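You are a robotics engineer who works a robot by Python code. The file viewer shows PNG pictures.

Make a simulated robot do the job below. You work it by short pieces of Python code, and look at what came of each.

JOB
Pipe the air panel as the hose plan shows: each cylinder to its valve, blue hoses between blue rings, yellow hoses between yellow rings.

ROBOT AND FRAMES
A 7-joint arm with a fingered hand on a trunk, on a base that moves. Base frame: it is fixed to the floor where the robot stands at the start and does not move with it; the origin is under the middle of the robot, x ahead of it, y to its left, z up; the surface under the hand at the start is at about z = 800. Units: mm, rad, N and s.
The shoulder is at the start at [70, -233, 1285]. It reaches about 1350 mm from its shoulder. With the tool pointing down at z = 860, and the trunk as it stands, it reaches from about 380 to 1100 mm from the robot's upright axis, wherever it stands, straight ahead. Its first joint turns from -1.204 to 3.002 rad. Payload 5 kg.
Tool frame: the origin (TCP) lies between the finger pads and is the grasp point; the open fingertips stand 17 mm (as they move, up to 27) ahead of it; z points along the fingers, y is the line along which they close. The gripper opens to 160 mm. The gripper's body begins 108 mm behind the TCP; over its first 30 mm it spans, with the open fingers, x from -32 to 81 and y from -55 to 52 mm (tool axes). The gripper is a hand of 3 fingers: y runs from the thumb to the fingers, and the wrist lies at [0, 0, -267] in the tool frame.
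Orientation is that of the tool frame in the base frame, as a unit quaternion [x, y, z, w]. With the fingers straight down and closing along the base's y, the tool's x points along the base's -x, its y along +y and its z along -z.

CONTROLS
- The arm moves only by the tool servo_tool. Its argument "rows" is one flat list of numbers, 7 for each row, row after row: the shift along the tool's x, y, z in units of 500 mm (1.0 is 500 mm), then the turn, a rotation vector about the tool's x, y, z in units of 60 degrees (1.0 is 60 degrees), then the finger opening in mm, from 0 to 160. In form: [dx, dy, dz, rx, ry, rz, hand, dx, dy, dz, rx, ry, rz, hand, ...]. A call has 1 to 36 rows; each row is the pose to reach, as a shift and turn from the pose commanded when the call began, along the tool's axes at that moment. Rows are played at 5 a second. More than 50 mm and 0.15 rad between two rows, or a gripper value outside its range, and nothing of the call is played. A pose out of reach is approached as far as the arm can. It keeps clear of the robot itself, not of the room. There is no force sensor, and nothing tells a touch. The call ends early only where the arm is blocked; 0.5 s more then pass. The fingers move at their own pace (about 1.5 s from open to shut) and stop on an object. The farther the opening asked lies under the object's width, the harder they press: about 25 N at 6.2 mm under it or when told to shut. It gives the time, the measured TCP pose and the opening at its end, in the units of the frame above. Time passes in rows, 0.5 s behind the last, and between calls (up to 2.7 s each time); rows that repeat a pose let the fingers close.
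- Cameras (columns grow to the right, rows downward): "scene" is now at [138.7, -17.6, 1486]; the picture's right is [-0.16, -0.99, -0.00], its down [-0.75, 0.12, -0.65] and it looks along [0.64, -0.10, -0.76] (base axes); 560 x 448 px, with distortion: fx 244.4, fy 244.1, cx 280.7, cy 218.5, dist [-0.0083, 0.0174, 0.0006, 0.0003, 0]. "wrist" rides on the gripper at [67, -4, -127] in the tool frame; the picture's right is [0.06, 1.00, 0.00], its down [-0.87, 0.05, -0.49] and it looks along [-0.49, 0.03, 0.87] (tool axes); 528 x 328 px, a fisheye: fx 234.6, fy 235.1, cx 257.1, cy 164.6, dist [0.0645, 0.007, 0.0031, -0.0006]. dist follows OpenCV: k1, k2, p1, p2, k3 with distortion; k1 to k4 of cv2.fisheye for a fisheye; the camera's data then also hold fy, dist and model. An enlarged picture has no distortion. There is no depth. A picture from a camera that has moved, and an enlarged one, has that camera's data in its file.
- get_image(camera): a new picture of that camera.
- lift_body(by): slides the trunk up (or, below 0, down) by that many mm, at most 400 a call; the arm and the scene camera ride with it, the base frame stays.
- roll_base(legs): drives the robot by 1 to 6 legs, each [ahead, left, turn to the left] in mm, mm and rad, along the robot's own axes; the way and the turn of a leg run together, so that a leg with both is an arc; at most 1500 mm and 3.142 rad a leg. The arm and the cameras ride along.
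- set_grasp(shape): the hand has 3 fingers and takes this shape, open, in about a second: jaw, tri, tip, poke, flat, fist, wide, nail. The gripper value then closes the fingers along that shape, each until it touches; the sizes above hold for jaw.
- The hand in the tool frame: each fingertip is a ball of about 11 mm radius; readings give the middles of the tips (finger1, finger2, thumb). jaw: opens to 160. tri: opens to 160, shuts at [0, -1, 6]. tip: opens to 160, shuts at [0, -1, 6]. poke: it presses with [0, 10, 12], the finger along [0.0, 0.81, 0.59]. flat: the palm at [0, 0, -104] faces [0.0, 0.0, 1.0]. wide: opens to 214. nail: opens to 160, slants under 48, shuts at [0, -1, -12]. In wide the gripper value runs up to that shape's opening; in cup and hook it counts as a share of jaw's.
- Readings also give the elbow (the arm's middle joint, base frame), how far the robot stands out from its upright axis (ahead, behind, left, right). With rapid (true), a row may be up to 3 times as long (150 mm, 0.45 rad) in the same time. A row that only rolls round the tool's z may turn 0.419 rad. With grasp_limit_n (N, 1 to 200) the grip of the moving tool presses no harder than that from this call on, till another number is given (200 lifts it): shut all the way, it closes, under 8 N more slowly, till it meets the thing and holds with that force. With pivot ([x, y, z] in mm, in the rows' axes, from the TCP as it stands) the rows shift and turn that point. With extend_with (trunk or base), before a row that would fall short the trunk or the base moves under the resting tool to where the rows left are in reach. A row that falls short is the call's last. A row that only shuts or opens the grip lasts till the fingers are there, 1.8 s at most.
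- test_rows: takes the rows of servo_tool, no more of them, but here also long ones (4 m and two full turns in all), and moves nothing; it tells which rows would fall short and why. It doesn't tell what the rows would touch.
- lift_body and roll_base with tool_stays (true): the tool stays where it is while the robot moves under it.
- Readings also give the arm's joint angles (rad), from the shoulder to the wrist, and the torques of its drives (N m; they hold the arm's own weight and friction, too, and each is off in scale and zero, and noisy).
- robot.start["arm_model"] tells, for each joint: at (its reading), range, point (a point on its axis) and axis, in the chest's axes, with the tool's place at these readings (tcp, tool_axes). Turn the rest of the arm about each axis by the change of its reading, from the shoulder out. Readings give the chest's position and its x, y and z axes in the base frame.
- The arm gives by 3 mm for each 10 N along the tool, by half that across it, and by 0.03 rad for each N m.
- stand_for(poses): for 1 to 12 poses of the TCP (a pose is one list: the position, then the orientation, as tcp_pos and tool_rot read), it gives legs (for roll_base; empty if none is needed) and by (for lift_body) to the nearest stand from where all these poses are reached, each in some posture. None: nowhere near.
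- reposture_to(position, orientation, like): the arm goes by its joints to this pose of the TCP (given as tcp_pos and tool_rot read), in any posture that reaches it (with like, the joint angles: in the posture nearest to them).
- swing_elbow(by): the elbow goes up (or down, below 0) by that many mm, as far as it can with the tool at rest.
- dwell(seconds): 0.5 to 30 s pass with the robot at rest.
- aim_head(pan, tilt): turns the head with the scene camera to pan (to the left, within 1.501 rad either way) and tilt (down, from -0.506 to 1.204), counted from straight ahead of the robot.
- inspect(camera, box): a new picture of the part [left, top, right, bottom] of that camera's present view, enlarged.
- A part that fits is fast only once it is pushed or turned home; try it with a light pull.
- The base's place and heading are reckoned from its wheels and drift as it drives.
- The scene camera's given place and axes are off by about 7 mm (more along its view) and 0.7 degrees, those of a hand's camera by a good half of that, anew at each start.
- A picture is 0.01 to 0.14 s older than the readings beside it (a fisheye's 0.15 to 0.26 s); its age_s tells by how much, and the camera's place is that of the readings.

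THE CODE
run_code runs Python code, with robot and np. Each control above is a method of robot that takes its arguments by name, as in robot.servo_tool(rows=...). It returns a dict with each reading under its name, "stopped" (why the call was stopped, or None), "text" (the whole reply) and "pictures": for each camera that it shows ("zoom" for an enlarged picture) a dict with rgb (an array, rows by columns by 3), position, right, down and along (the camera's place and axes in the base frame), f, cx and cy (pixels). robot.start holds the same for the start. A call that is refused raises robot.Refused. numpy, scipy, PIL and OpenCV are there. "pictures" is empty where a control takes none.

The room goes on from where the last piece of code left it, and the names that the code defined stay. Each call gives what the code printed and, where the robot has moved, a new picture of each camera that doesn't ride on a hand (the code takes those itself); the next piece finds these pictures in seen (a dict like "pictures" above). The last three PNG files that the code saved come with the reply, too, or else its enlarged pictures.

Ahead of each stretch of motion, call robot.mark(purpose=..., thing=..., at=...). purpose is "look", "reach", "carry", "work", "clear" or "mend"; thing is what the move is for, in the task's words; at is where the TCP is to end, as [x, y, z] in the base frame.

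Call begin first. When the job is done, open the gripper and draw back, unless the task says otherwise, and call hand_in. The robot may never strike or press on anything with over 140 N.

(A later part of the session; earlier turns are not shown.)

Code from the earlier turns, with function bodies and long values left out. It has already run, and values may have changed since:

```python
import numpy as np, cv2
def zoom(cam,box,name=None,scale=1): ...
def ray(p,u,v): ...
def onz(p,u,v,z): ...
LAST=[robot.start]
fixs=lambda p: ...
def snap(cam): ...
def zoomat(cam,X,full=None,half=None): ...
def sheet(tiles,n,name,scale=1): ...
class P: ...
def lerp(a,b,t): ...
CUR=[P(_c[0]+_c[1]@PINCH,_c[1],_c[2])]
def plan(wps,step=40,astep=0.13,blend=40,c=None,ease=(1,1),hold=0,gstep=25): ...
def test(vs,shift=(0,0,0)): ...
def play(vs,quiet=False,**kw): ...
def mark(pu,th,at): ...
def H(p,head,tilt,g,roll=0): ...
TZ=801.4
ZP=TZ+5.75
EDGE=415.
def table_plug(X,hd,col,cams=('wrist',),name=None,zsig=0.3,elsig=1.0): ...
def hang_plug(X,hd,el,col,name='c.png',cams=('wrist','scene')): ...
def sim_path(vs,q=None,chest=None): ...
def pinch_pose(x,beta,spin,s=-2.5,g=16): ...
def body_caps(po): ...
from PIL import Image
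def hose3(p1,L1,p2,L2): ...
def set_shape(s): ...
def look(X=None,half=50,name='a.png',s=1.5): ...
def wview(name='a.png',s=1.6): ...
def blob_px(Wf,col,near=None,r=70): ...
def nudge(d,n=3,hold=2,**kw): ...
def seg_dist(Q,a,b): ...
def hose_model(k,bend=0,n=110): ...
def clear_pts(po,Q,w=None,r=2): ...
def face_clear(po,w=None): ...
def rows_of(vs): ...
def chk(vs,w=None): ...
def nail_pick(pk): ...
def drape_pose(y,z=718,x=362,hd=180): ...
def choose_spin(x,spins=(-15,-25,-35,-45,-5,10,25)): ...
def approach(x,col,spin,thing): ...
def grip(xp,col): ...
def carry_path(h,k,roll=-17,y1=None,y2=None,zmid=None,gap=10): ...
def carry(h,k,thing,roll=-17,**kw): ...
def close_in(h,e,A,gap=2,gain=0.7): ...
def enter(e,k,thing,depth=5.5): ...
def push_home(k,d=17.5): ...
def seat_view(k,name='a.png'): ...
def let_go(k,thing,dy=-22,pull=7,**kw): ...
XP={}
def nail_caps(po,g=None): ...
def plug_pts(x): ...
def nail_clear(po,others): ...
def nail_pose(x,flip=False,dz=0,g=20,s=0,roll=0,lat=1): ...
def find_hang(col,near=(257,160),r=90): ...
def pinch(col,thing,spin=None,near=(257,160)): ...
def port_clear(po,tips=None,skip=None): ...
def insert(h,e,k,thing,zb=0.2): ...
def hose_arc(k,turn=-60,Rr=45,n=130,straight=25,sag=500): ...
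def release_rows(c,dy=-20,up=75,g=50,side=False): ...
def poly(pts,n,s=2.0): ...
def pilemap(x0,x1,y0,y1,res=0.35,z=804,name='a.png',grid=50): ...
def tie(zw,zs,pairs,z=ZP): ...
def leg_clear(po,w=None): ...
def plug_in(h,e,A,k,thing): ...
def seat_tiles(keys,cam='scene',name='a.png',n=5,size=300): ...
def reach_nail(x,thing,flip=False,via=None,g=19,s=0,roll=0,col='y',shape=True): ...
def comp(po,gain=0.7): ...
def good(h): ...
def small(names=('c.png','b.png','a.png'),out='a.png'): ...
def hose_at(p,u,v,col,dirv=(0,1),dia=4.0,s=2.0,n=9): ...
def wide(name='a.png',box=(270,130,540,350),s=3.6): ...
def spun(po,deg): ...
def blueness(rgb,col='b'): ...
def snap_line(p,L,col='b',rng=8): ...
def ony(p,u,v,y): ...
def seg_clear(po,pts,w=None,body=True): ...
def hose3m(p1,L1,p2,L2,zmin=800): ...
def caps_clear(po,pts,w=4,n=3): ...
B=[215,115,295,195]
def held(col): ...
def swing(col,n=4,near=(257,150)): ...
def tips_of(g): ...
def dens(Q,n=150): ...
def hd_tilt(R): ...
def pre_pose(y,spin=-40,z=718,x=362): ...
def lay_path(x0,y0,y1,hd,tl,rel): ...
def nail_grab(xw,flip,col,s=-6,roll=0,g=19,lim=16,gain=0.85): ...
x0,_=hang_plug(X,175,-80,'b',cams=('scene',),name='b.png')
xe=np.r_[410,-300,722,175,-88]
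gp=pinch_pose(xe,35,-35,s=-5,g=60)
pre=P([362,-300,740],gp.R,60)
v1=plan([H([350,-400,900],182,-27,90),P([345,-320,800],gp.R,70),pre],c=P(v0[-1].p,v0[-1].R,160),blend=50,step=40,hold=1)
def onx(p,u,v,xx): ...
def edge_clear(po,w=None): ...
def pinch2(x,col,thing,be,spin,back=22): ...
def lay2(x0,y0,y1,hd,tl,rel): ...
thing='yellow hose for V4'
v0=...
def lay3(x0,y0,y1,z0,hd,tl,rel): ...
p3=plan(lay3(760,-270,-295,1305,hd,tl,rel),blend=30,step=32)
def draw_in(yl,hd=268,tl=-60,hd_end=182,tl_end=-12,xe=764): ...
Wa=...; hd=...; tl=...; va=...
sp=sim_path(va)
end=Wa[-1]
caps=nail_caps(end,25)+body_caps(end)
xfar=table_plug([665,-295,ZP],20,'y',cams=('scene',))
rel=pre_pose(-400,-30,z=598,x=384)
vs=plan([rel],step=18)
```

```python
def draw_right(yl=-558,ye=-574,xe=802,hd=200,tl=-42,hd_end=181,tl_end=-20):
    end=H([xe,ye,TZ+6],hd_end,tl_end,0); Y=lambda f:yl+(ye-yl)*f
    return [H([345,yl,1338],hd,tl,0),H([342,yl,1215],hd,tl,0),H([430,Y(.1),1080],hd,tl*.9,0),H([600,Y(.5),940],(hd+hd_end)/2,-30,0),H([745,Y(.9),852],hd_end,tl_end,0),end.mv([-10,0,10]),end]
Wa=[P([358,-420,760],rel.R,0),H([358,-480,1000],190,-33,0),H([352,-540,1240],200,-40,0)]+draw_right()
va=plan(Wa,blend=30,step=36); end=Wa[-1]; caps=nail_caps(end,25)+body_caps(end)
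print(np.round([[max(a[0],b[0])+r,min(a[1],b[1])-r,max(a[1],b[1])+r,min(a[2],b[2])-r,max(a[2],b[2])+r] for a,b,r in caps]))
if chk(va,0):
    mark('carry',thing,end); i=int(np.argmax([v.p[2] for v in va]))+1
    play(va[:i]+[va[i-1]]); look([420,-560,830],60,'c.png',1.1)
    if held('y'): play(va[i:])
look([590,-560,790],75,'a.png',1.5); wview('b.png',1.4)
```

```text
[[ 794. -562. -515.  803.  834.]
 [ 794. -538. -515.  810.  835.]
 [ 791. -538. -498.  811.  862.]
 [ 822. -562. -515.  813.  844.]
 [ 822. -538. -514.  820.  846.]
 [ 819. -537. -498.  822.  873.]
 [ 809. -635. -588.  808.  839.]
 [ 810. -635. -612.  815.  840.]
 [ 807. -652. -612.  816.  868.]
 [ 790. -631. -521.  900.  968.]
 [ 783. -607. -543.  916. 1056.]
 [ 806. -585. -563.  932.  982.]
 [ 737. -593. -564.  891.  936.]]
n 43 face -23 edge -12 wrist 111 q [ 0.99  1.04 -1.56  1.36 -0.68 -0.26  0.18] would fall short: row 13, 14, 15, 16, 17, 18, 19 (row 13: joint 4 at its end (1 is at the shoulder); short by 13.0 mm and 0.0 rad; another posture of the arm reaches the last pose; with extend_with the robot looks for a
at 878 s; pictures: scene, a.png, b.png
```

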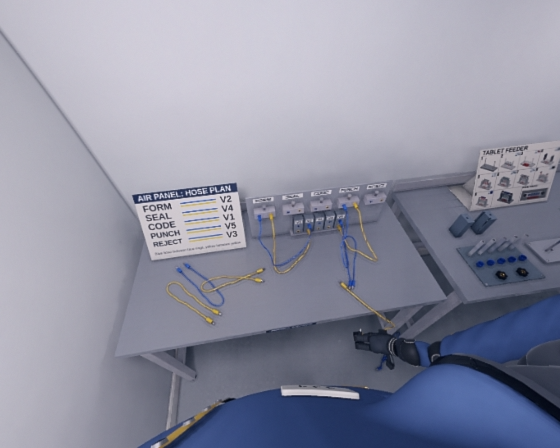

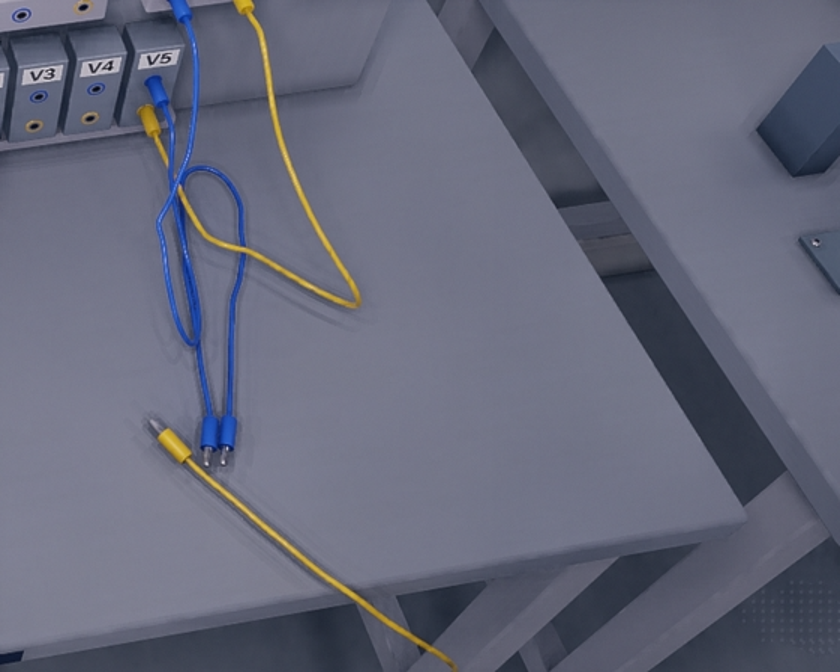

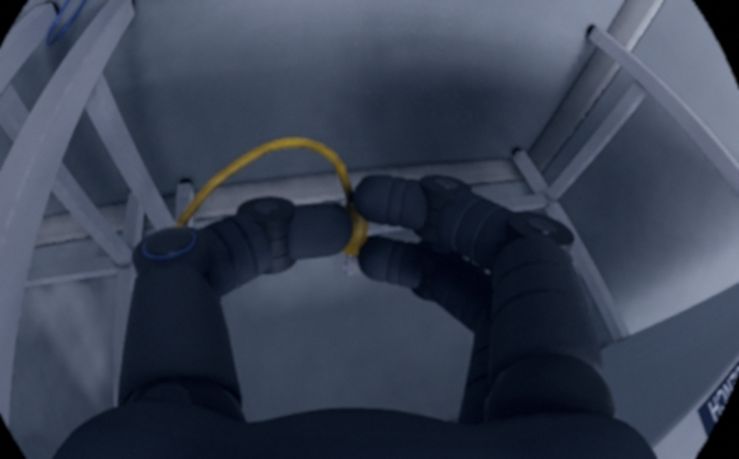

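```python
Wa=[P([358,-420,760],rel.R,0),H([358,-490,1000],205,-35,0),H([352,-548,1240],222,-44,0)]+draw_right(hd=224,tl=-45,tl_end=-27,xe=800)
va=plan(Wa,blend=30,step=36); end=Wa[-1]; caps=nail_caps(end,25)+body_caps(end)
print(np.round([[max(a[0],b[0])+r,min(a[2],b[2])-r,max(a[2],b[2])+r] for a,b,r in caps]).tolist())
if chk(va,0):
    mark('carry',thing,end); i=int(np.argmax([v.p[2] for v in va]))+1
    play(va[:i]+[va[i-1]]); look([420,-560,830],60,'c.png',1.1)
    if held('y'): play(va[i:])
look([590,-560,790],75,'a.png',1.5); wview('b.png',1.4)
```

```text
[[792.0, 801.0, 831.0], [790.0, 807.0, 833.0], [787.0, 809.0, 858.0], [818.0, 814.0, 845.0], [817.0, 821.0, 846.0], [814.0, 822.0, 872.0], [806.0, 807.0, 838.0], [805.0, 814.0, 840.0], [802.0, 815.0, 865.0], [773.0, 894.0, 962.0], [764.0, 909.0, 1044.0], [788.0, 930.0, 979.0], [722.0, 877.0, 926.0]]
n 43 face -21 edge -11 wrist 111 q [ 0.91  1.08 -1.52  1.43 -0.52 -0.31  0.13] every row is in reach
t 884.1 n 23 pinch [ 343.17 -553.52 1307.35] err [-1.11  4.48 -1.08] [ 0.06 -0.07  0.21] w 0.0 q [ 0.88  2.38 -1.37  2.4  -0.31  0.54 -0.44] elb [-219. -649. 1787.] 
held frac 0.00 w 0.0
at 885 s; pictures: scene, c.png, a.png, b.png
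```

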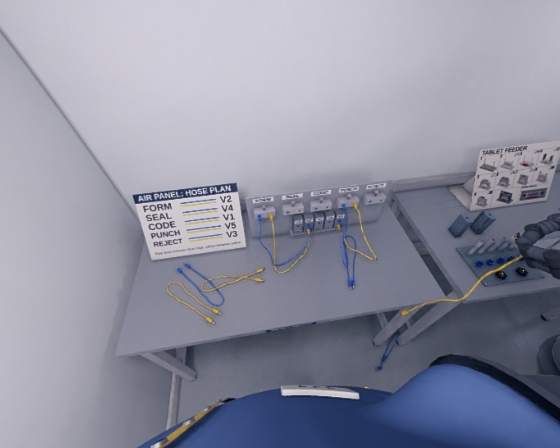

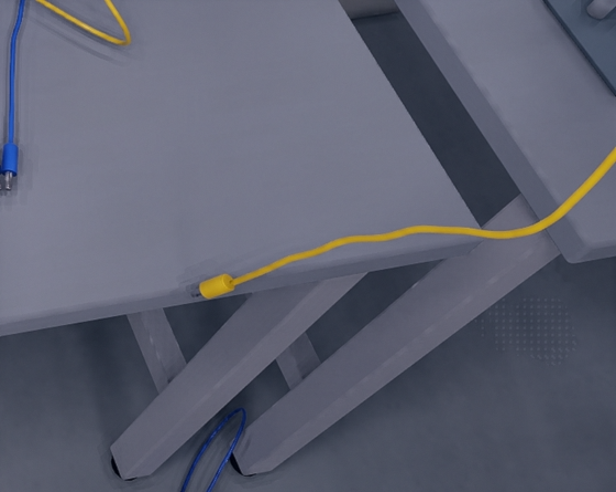

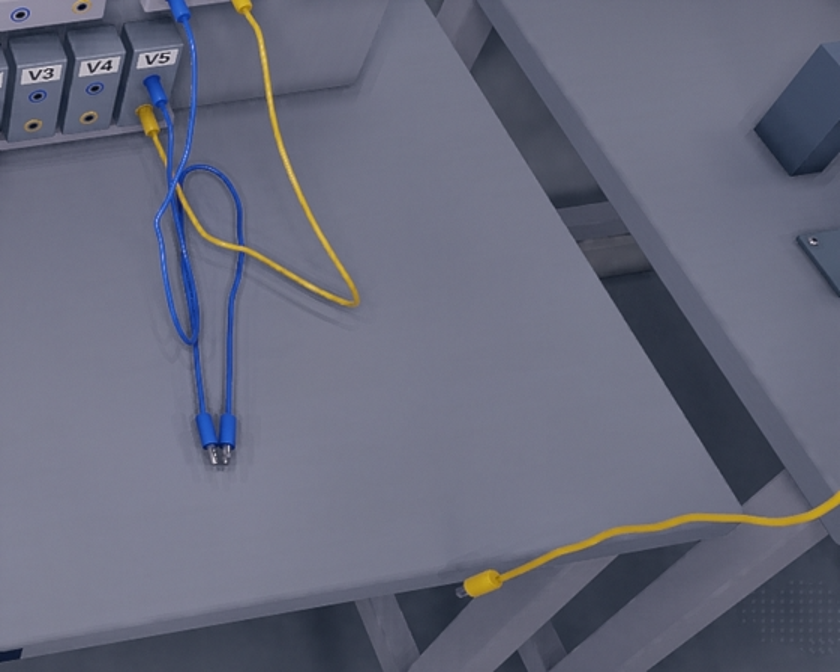

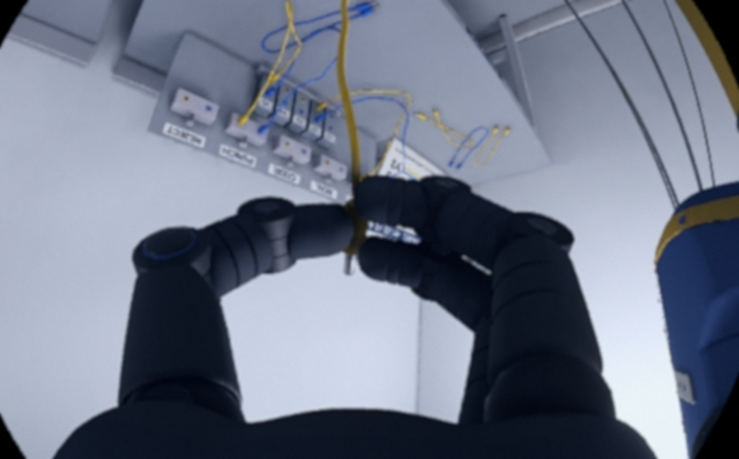

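```python
S=fixs(snap('scene')); u,v=blob_px(snap('scene'),'y',(404,314),5); o,d=ray(S,u,v); X=o+d*(820-o[2])/d[2]; print(u,v,X)
look([410,-530,810],25,'a.png',1.3); wview('b.png',1.4)
```

```text
0 0 [7923.28 4627.4   820.  ]
at 889 s; pictures: a.png, b.png
```

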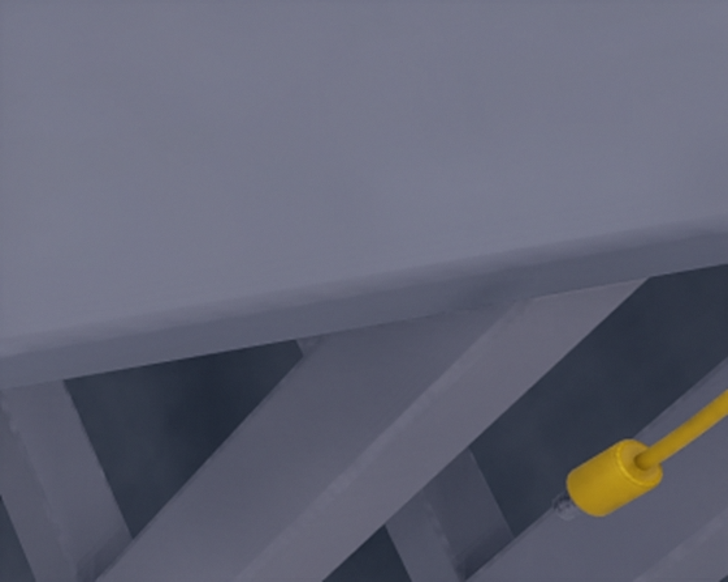

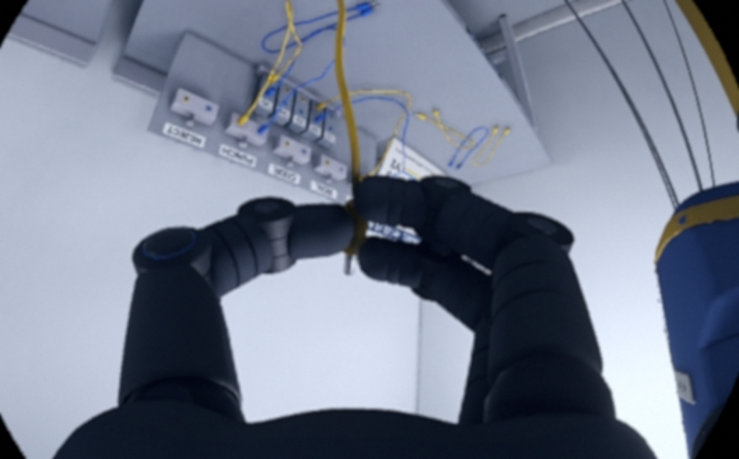

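```python
Wb=draw_right(yl=-545,ye=-570,hd=222,tl=-45,tl_end=-27,xe=800)[1:]
vb=plan(Wb,blend=30,step=32); end=Wb[-1]
if chk(vb,0): mark('carry',thing,end); play(vb)
look([590,-560,790],75,'a.png',1.5); wview('b.png',1.4)
```

```text
n 25 face -21 edge -11 wrist 193 q [ 0.89  1.08 -1.49  1.43 -0.53 -0.32  0.13] every row is in reach
t 896.3 n 25 pinch [ 802.28 -567.79  807.37] err [ 2.28  2.21 -0.03] [0.06 0.03 0.04] w 0.0 q [ 0.92  1.09 -1.53  1.46 -0.52 -0.33  0.14] elb [ 305. -713. 1364.]
at 897 s; pictures: scene, a.png, b.png
```

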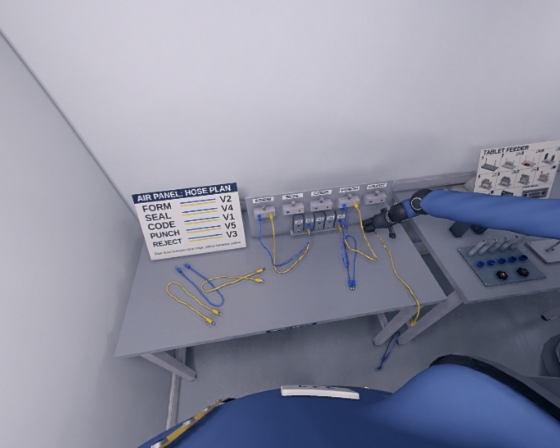

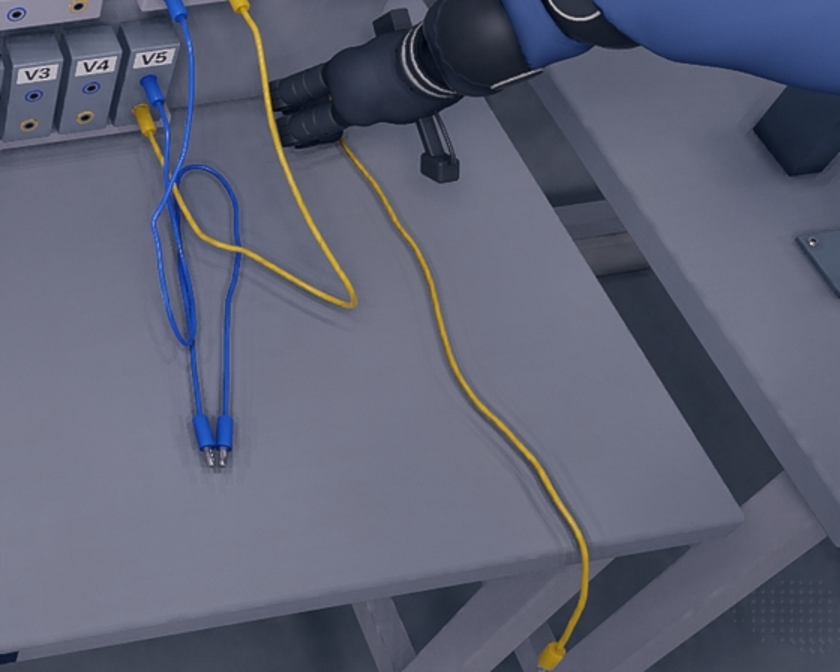

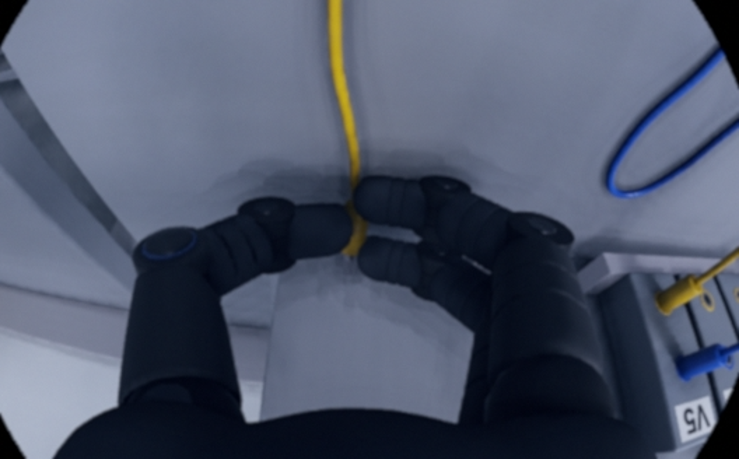

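```python
c=CUR[0]; mark('clear',thing,c.mv([-70,0,90]))
play([c.mv([0,0,-0.5],g=8),c.mv([0,0,-0.5],g=15)],grasp_limit_n=18)
look([590,-560,790],75,'a.png',1.5); wview('b.png',1.4)
```

```text
t 898.3 n 2 pinch [ 802.24 -568.04  807.61] err [2.24 1.96 0.71] [0.07 0.06 0.06] w 16.6 q [ 0.92  1.09 -1.53  1.46 -0.52 -0.33  0.14] elb [ 303. -714. 1362.]
at 899 s; pictures: scene, a.png, b.png
```

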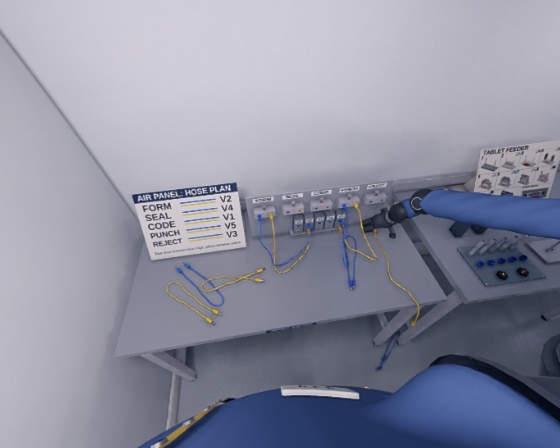

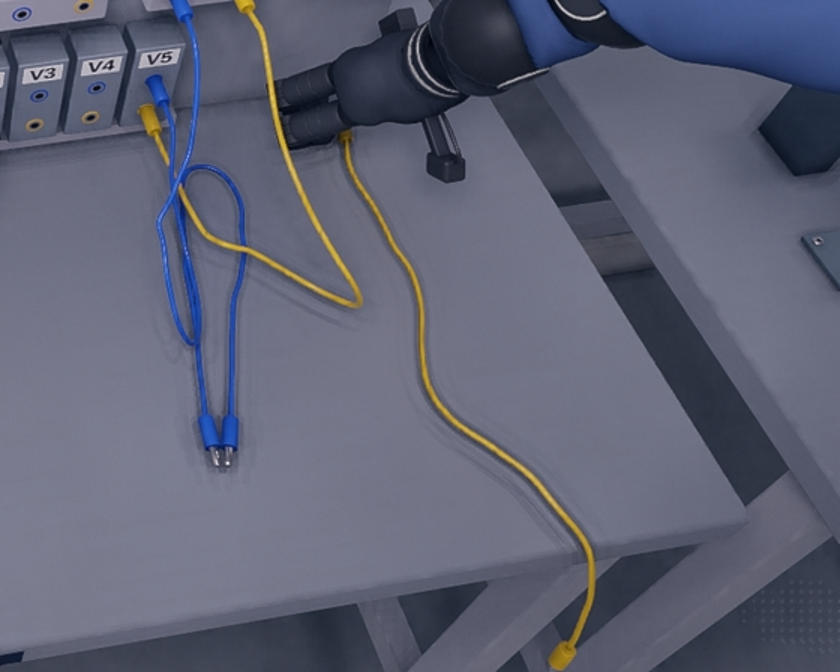

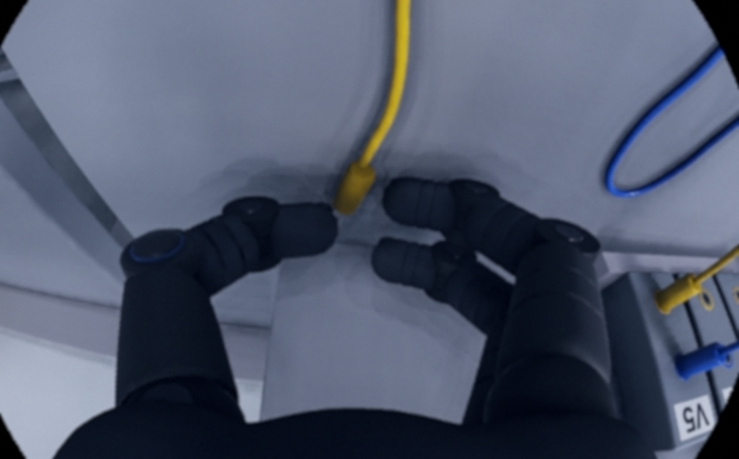

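```python
def hang_scene(px,col,xg=375):
    S=fixs(snap('scene')); u,v=blob_px(snap('scene'),col,px,7); o,d=ray(S,u,v); X=o+d*(xg-o[0])/d[0]
    x0,_=hang_plug(X,175,-85,col,cams=('scene',),name=None); return x0
x0=hang_scene((413,324),'y'); xe=np.r_[x0[:3],175,-88]
gp=pinch_pose(xe,35,-20,s=-5,g=60); pre=gp.mv(-gp.R[:,2]*22+np.array([-28,0,0])); c=CUR[0]
v0=plan([c.mv([-2,0,10],g=24),c.mv([-25,0,50],g=26),H([640,-590,920],180,-27,30),H([480,-590,930],175,-27,30)],step=42,blend=25)
v1=plan([H([335,x0[1],880],170,-28,100),P([pre.p[0]-14,x0[1],pre.p[2]+50],gp.R,70),pre],c=P(v0[-1].p,v0[-1].R,160),blend=40,step=36,hold=1)
print(pre.p)
if chk(v0+v1):
    play(v0,quiet=True); mark('reach',thing,gp); set_shape('jaw'); play(v1,grasp_limit_n=18)
    wview('a.png',1.4); x=find_hang('y'); print(choose_spin(x))
```

```text
Traceback (most recent call last):
  File "code290", line 4, in <module>
    x0=hang_scene((413,324),'y'); xe=np.r_[x0[:3],175,-88]
  File "code290", line 3, in hang_scene
    x0,_=hang_plug(X,175,-85,col,cams=('scene',),name=None); return x0
         ~~~~~~~~~^^^^^^^^^^^^^^^^^^^^^^^^^^^^^^^^^^^^^^^^^
  File "code38", line 6, in hang_plug
    rays=[ray(p,*plug_blob(p,np.array(X,float),col,11.5)[0]) for p in pics]
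                 ~~~~~~~~~~~~~~~~~~~~~~~~~~~~~~~~~~~~~~~^^^
TypeError: 'NoneType' object is not subscriptable
at 902 s; pictures: 3481_zoom.png
```

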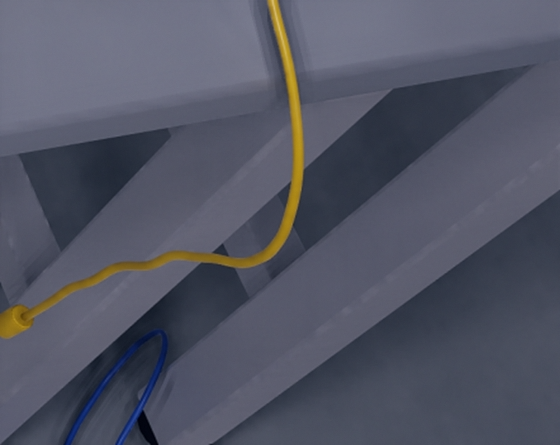

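```python
look([480,-560,720],85,'a.png',1.5)
```

```text
at 904 s; pictures: a.png
```

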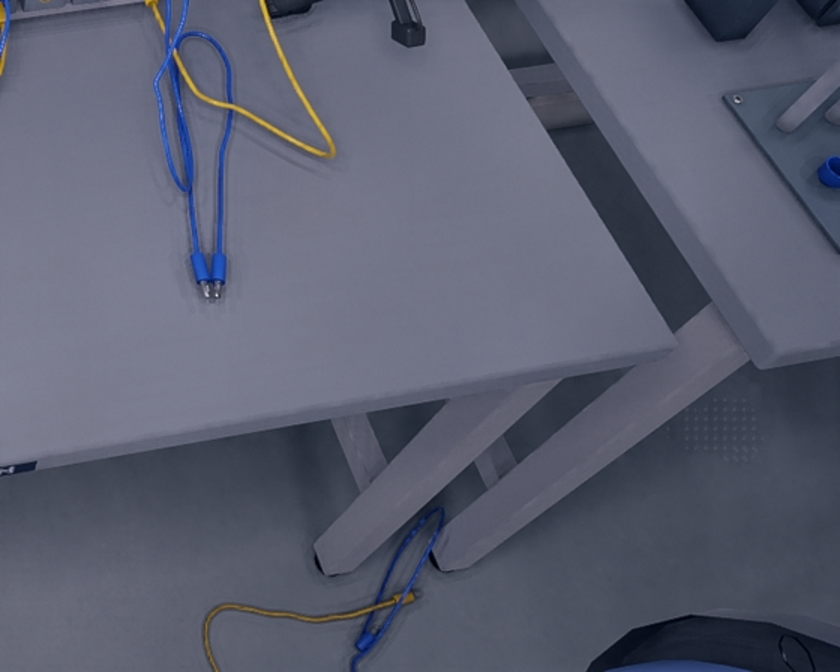

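```python
spins=(-70,-60,-50,-40,-30,-20,-10,0,20)
for X in((393,779),(388,761),(384,743),(380,725),(395,743),(372,760)):
    print(X)
    for be in(25,35,45,55,65):
        print('  ',be,[int(round(edge_clear(pinch_pose(np.array([X[0],0,X[1],175,-89.]),be,sp,s=-5,g=18)))) for sp in spins])
r=robot.inspect(camera='scene',box=[315,310,425,398]); z=r['pictures']['zoom']
Image.fromarray(z['rgb']).resize((1120,896),Image.BICUBIC).save('a.png'); zf=fixs(z)
```

```text
(393, 779)
   25 [-12, -12, -8, -6, -9, -11, -11, -11, -11]
   35 [-12, -11, -6, -4, -7, -10, -11, -11, -11]
   45 [-12, -10, -4, -1, -4, -7, -8, -9, -9]
   55 [-14, -11, -5, -2, 0, -2, -3, -4, -5]
   65 [-14, -10, -5, -2, 1, 3, 2, 1, 0]
(388, 761)
   25 [-12, -8, -3, -1, -4, -10, -12, -12, -12]
   35 [-14, -12, -1, 1, -2, -5, -8, -10, -12]
   45 [-14, -9, 1, 4, 1, -2, -4, -5, -8]
   55 [-14, -7, 2, 5, 4, 2, 0, -2, -3]
   65 [-14, -5, 2, 5, 8, 6, 4, 3, 1]
(384, 743)
   25 [-14, -12, -1, 7, 0, -6, -11, -12, -12]
   35 [-14, -8, 4, 6, 3, 0, -4, -9, -12]
   45 [-14, -5, 8, 8, 5, 2, 0, -1, -8]
   55 [-12, -2, 10, 11, 8, 6, 4, 2, 0]
   65 [-2, 4, 13, 14, 12, 10, 8, 7, 5]
(380, 725)
   25 [-14, -8, 3, 12, 6, 1, -3, -5, -14]
   35 [-12, -4, 8, 16, 10, 4, 0, -4, -9]
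   45 [-3, 3, 14, 19, 16, 11, 7, 3, -4]
   55 [6, 11, 21, 19, 17, 15, 14, 10, 4]
   65 [16, 20, 23, 21, 19, 17, 16, 15, 11]
(395, 743)
   25 [-14, -14, -12, -4, -11, -12, -12, -12, -12]
   35 [-14, -14, -7, -3, -7, -11, -12, -12, -12]
   45 [-14, -14, -3, -3, -6, -8, -10, -12, -12]
   55 [-14, -12, 0, 0, -3, -5, -7, -9, -11]
   65 [-7, -2, 5, 3, 1, -1, -3, -4, -6]
(372, 760)
   25 [-5, 2, 12, 15, 12, 6, 1, -3, -8]
   35 [-7, 4, 15, 17, 14, 11, 8, 3, -2]
   45 [-5, 7, 17, 20, 17, 14, 12, 11, 5]
   55 [-3, 9, 18, 20, 20, 18, 16, 14, 13]
   65 [-2, 11, 17, 20, 23, 22, 20, 19, 17]
at 904 s; pictures: a.png
```

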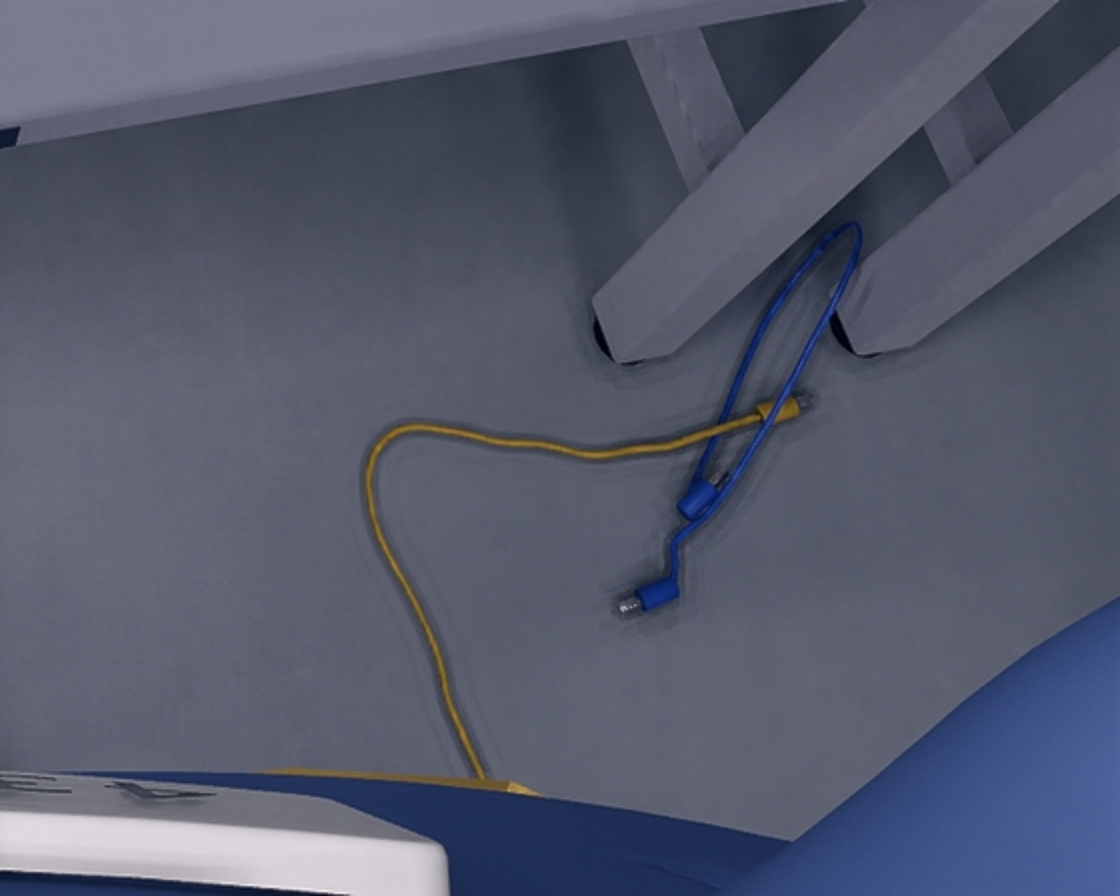

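```python
def caps_edge(caps):
    best=1e9
    for a,b,r in caps:
        q=a+(b-a)*np.linspace(0,1,9)[:,None]
        best=min(best,(np.hypot(np.maximum(0,EDGE-q[:,0]),np.maximum(0,np.maximum(q[:,2]-802.5,770-q[:,2])))-r).min())
    return best
def short_rel(y,be=45,spin=-42,x=378,z=755):
    gp=pinch_pose(np.array([387,y,755,175,-89.]),be,spin,s=-5,g=0); return P([x,y,z],gp.R,0)
rel=short_rel(0); print(np.round(hd_tilt(rel.R)))
for xx,zz in((378,755),(378,765),(372,765),(365,765),(355,770)):
    r_=short_rel(0,x=xx,z=zz); print(xx,zz,'nail',round(caps_edge(nail_caps(r_,4)+body_caps(r_)),1),round(caps_edge(nail_caps(r_,30)),1),'jaw160',round(edge_clear(r_,160),1),'jaw60',round(edge_clear(r_,60),1),'joint',np.round(r_.p+r_.R@[-8,0,-5]))
hz=dens(np.array([[387,0,767],[397,0,785],[412,0,803],[440,0,818]],float),40)
for be,sp in((35,-40),(45,-42),(45,-50),(55,-42)):
    g_=pinch_pose(np.array([387,0,755,175,-89.]),be,sp,s=-5,g=20); print(be,sp,round(edge_clear(g_),1),caps_clear(g_,hz[4:],w=20,n=1),caps_clear(g_,hz[4:],w=4,n=1))
for nm,X,hd_,col in[('Y1a',[511,178],-125,'y'),('Y1b',[481,199],-135,'y')]:
    print(nm,end=' '); XP[nm]=table_plug([*X,ZP],hd_,col,cams=('scene',))
pilemap(390,850,-220,480,res=0.7,name='a.png');
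```

```text
[183. -37.  21.]
378 755 nail 23.8 21.9 jaw160 17.6 jaw60 18.7 joint [382.  -2. 763.]
378 765 nail 21.9 18.4 jaw160 15.9 jaw60 13.6 joint [382.  -2. 773.]
372 765 nail 27.9 24.3 jaw160 18.5 jaw60 19.3 joint [376.  -2. 773.]
365 765 nail 34.9 31.2 jaw160 22.2 jaw60 26.1 joint [369.  -2. 773.]
355 770 nail 44.9 40.8 jaw160 26.0 jaw60 35.2 joint [359.  -2. 778.]
35 -40 2.5 [(np.float64(10.2), 'f2a', [395.0, 0.0, 781.0])] [(np.float64(5.0), 'f2a', [395.0, 0.0, 781.0])]
45 -42 5.6 [(np.float64(7.3), 'f2a', [395.0, 0.0, 782.0])] [(np.float64(1.8), 'f2a', [395.0, 0.0, 782.0])]
45 -50 1.3 [(np.float64(8.3), 'f2a', [395.0, 0.0, 781.0])] [(np.float64(2.7), 'f2a', [395.0, 0.0, 781.0])]
55 -42 7.9 [(np.float64(4.3), 'f2a', [396.0, 0.0, 784.0])] [(np.float64(-1.8), 'f2a', [395.0, 0.0, 782.0])]
Y1a plug [ 512.65  178.51  807.47 -124.36    1.21] [48] 0.51
Y1b plug [ 484.07  201.19  807.47 -131.54    0.83] [48] 0.6
at 904 s; pictures: a.png
```

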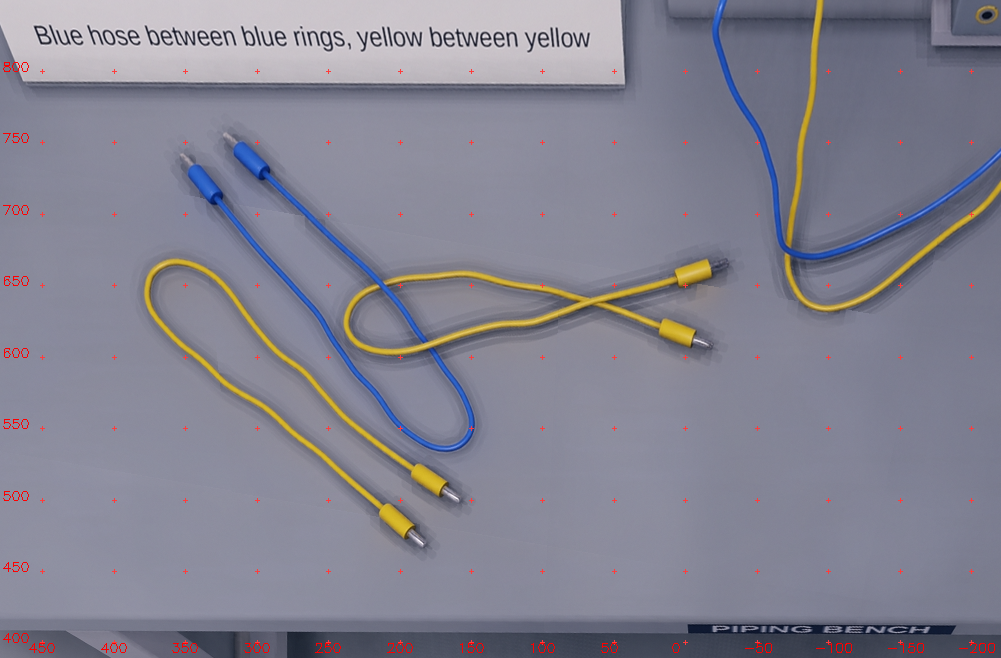

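```python
x=XP['Y1b'].copy(); x[4]=0; c=CUR[0]
pk=nail_pose(x,False,g=18,roll=6,s=-1); rel=short_rel(285,x=380,z=760)
def drape_short(rel,hd0,y0):
    y=rel.p[1]; h2,t2,r2=hd_tilt(rel.R)
    return [H([420,y+(y0-y)*.35,862],hd0+(h2-hd0)*.5,t2*.25,0,r2*.2),lerp(H([382,y,820],h2,-15,0),P([382,y,820],rel.R,0),0.45),rel]
via=[c.mv([-2,0,10],g=24),c.mv([-25,-5,50],g=26),H([640,-590,930],182,-22,26),H([520,-480,965],190,-10,26),H([510,-50,965],210,0,22)]
p1=plan(via+[pk.mv([0,0,67]),pk],blend=40,astep=0.14); p2=plan([pk.mv([0,0,44],g=0)]+drape_short(rel,228,201),c=pk,blend=20)
gp=pinch_pose(np.array([387,285,755,175,-89.]),45,-42,s=-5,g=20)
t=test(p1[::2]+p2+[gp]); print(t[:200],[round(caps_edge(nail_caps(v,4)+body_caps(v))) for v in p2])
if t.startswith('every'):
    xw=reach_nail(x,thing,False,via=via,g=18,s=-1,roll=6,col='y',shape=False)
```

```text
every row is in reach [14, 42, 48, 52, 57, 53, 42, 35, 32, 22, 20, 20, 21]
n 31 face -17 edge -6 wrist 205 q [ 1.21 -0.08 -1.94  1.67 -1.36 -0.46  0.95] every row is in reach
t 911.7 n 31 pinch [482.34 204.42 845.84] err [-1.64  1.82 -1.21] [-0.33 -0.03  0.27] w 17.7 q [ 1.34 -0.15 -2.11  1.71 -1.2  -0.35  1.03] elb [ 603. -119. 1398.] 
[[15.1, 18.7, -12.0], [-14.5, 19.5, -12.1], [-0.4, -21.4, -13.4]]
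plug [ 482.99  200.56  807.62 -131.28    3.27] [47] 1.28
at 912 s; pictures: scene, b.png, a.png
```

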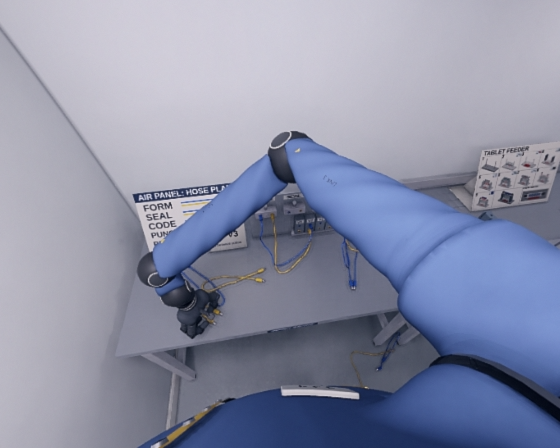

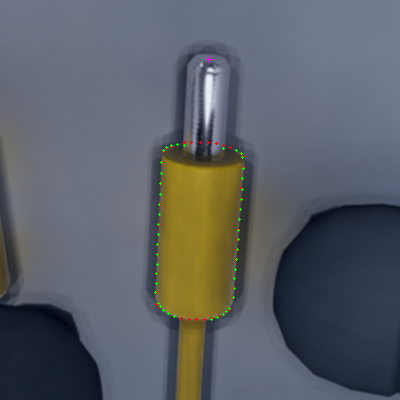

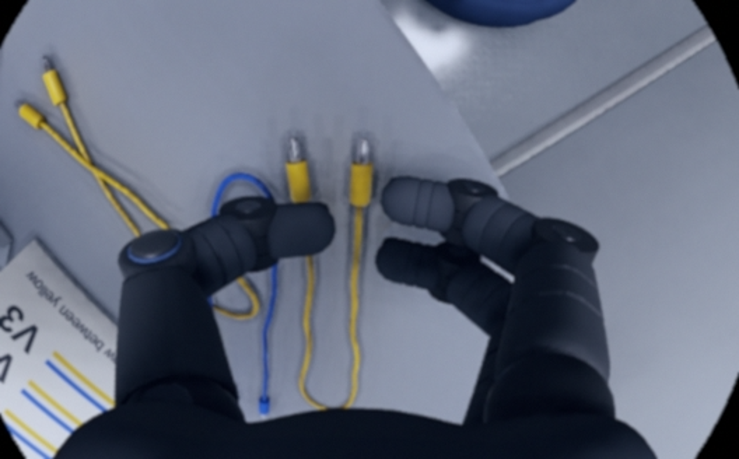

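```python
def held(col):
    im=zoom('wrist',[240,140,275,185])['rgb']; b=blueness(im,col); f=float((b>(0.42 if col=='b' else 0.12)).mean()); print('held frac %.2f'%f,'w',LAST[0]['gripper_width']); return f>0.08
nail_grab(xw,False,'y',s=-1,roll=6,g=18,lim=15)
if held('y'):
    vs=plan(drape_short(rel,228,201),blend=20,step=24)
    if chk(vs,0): mark('carry',thing,rel); play(vs)
wview('c.png',1.2); look([500,250,800],55,'a.png',1.5)
```

```text
off [-0.49 -0.78  0.6 ] w 17.7
w 2.8 [[14.6, 12.4, -10.6], [-15.0, 12.0, -10.7], [0.3, -15.1, -13.1]]
held frac 0.14 w 2.8
n 12 face 277 edge 10 wrist 167 q [ 1.09 -0.15 -2.55  1.81  0.22 -1.24  0.85] every row is in reach
t 918.6 n 12 pinch [377.84 286.62 760.07] err [-2.16  1.62  0.07] [-0.2  -0.05  0.11] w 1.9 q [ 1.1  -0.17 -2.55  1.81  0.16 -1.26  0.92] elb [ 545. -116. 1261.]
at 919 s; pictures: scene, b.png, c.png, a.png
```

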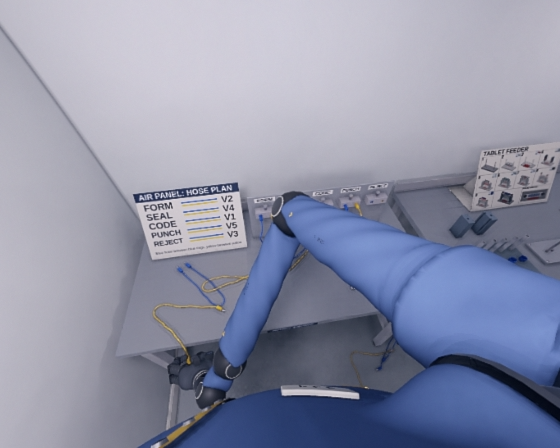

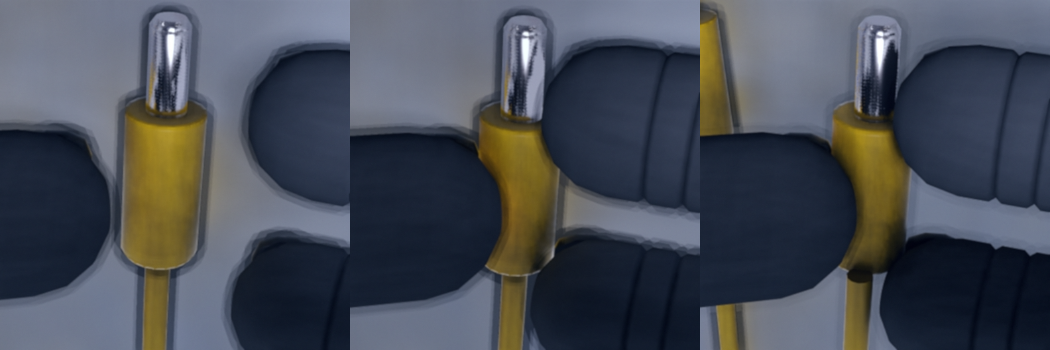

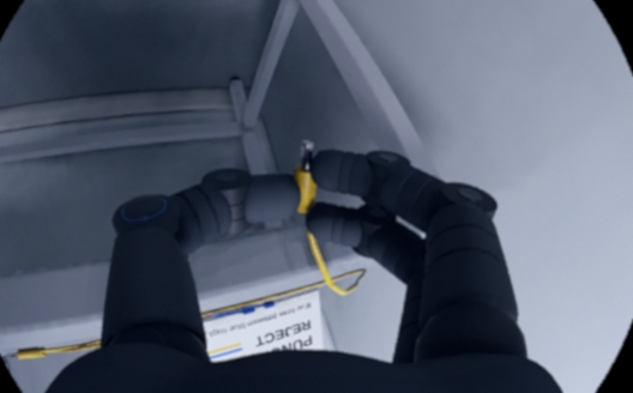

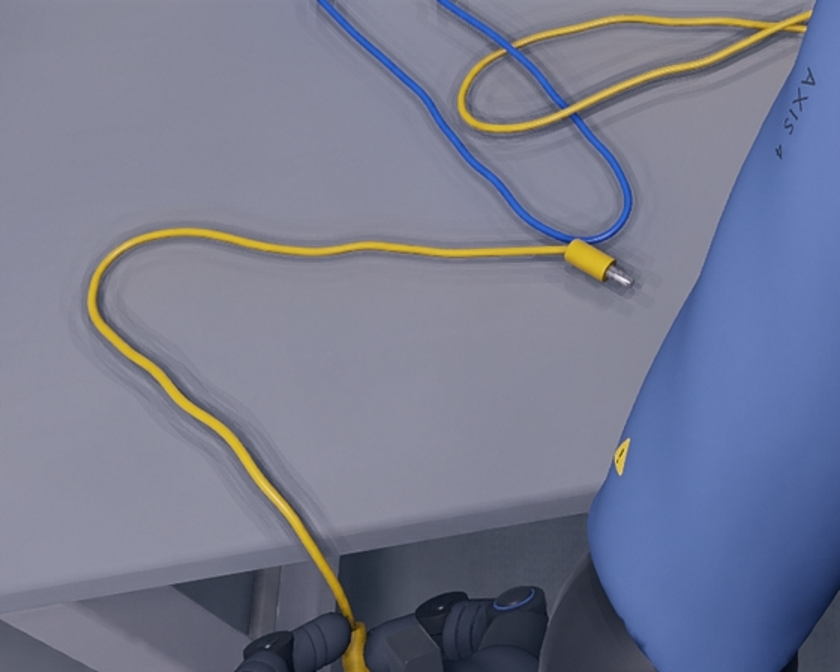

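```python
def watch_pt(X,col,half=14):
    z=fixs(zoomat('scene',X,half=half)); b=blueness(z['rgb'],col); m=b>(0.42 if col=='b' else 0.2)
    if m.sum()<20: return None
    v,u=np.nonzero(m); return onz(z,u.mean(),v.mean(),805)
def guarded_open(X,col,n=3,g=17,tol=9):
    p0=watch_pt(X,col); c=CUR[0]
    play([c.mv([0,0,0],g=9),c.mv([0,0,0],g=g)],quiet=True,grasp_limit_n=18); last=p0
    for i in range(n):
        p=watch_pt(X,col); d=None if p is None else np.round(p-p0,1); print('moved',d)
        if p is None or np.linalg.norm(p-p0)>tol+4*i and np.linalg.norm(p-last)>3:
            play([c.mv([0,0,0],g=0)],grasp_limit_n=18); print('caught'); return False
        if i>0 and np.linalg.norm(p-last)<0.5: return True
        last=p; LAST[0]=robot.dwell(seconds=0.5)
    return True
S=fixs(snap('scene')); z=fixs(zoomat('scene',[500,250,800],half=55)); Xa=onz(z,130/1.5,250/1.5,805); print(Xa)
mark('clear',thing,CUR[0])
ok=guarded_open(Xa,'y')
wview('c.png',1.2); look([500,250,800],55,'a.png',1.5)
```

```text
[568.73 400.34 805.  ]
moved None
t 922.1 n 1 pinch [378.13 286.32 758.82] err [-1.87  1.32 -1.18] [-0.1  -0.01  0.26] w 0.0 q [ 1.1  -0.18 -2.56  1.81  0.18 -1.25  0.92] elb [ 545. -115. 1264.] 
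caught
at 922 s; pictures: scene, c.png, a.png
```

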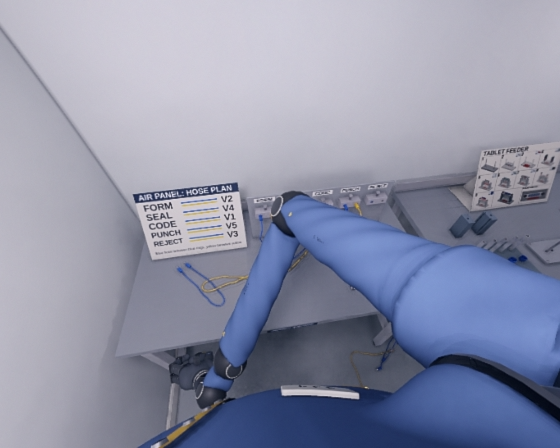

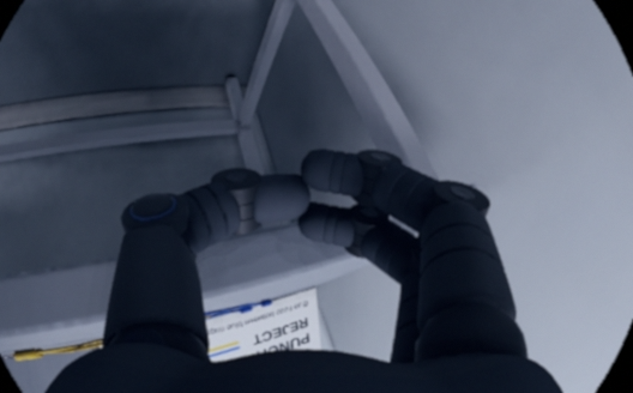

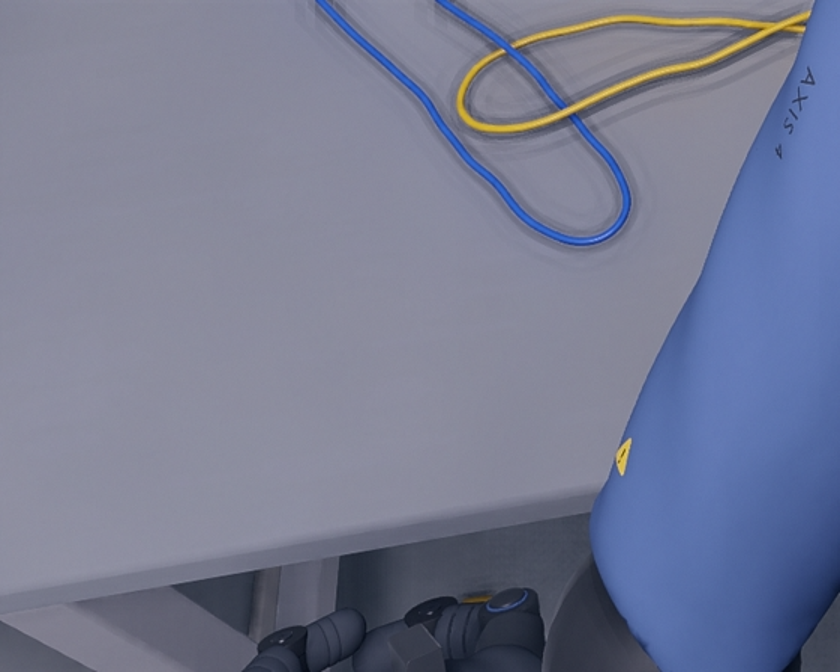

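```python
r=robot.inspect(camera='scene',box=[150,320,290,432]); z=r['pictures']['zoom']
Image.fromarray(z['rgb']).resize((1120,896),Image.BICUBIC).save('a.png'); zf=fixs(z)
wview('b.png',1.4)
```

```text
at 922 s; pictures: a.png, b.png
```

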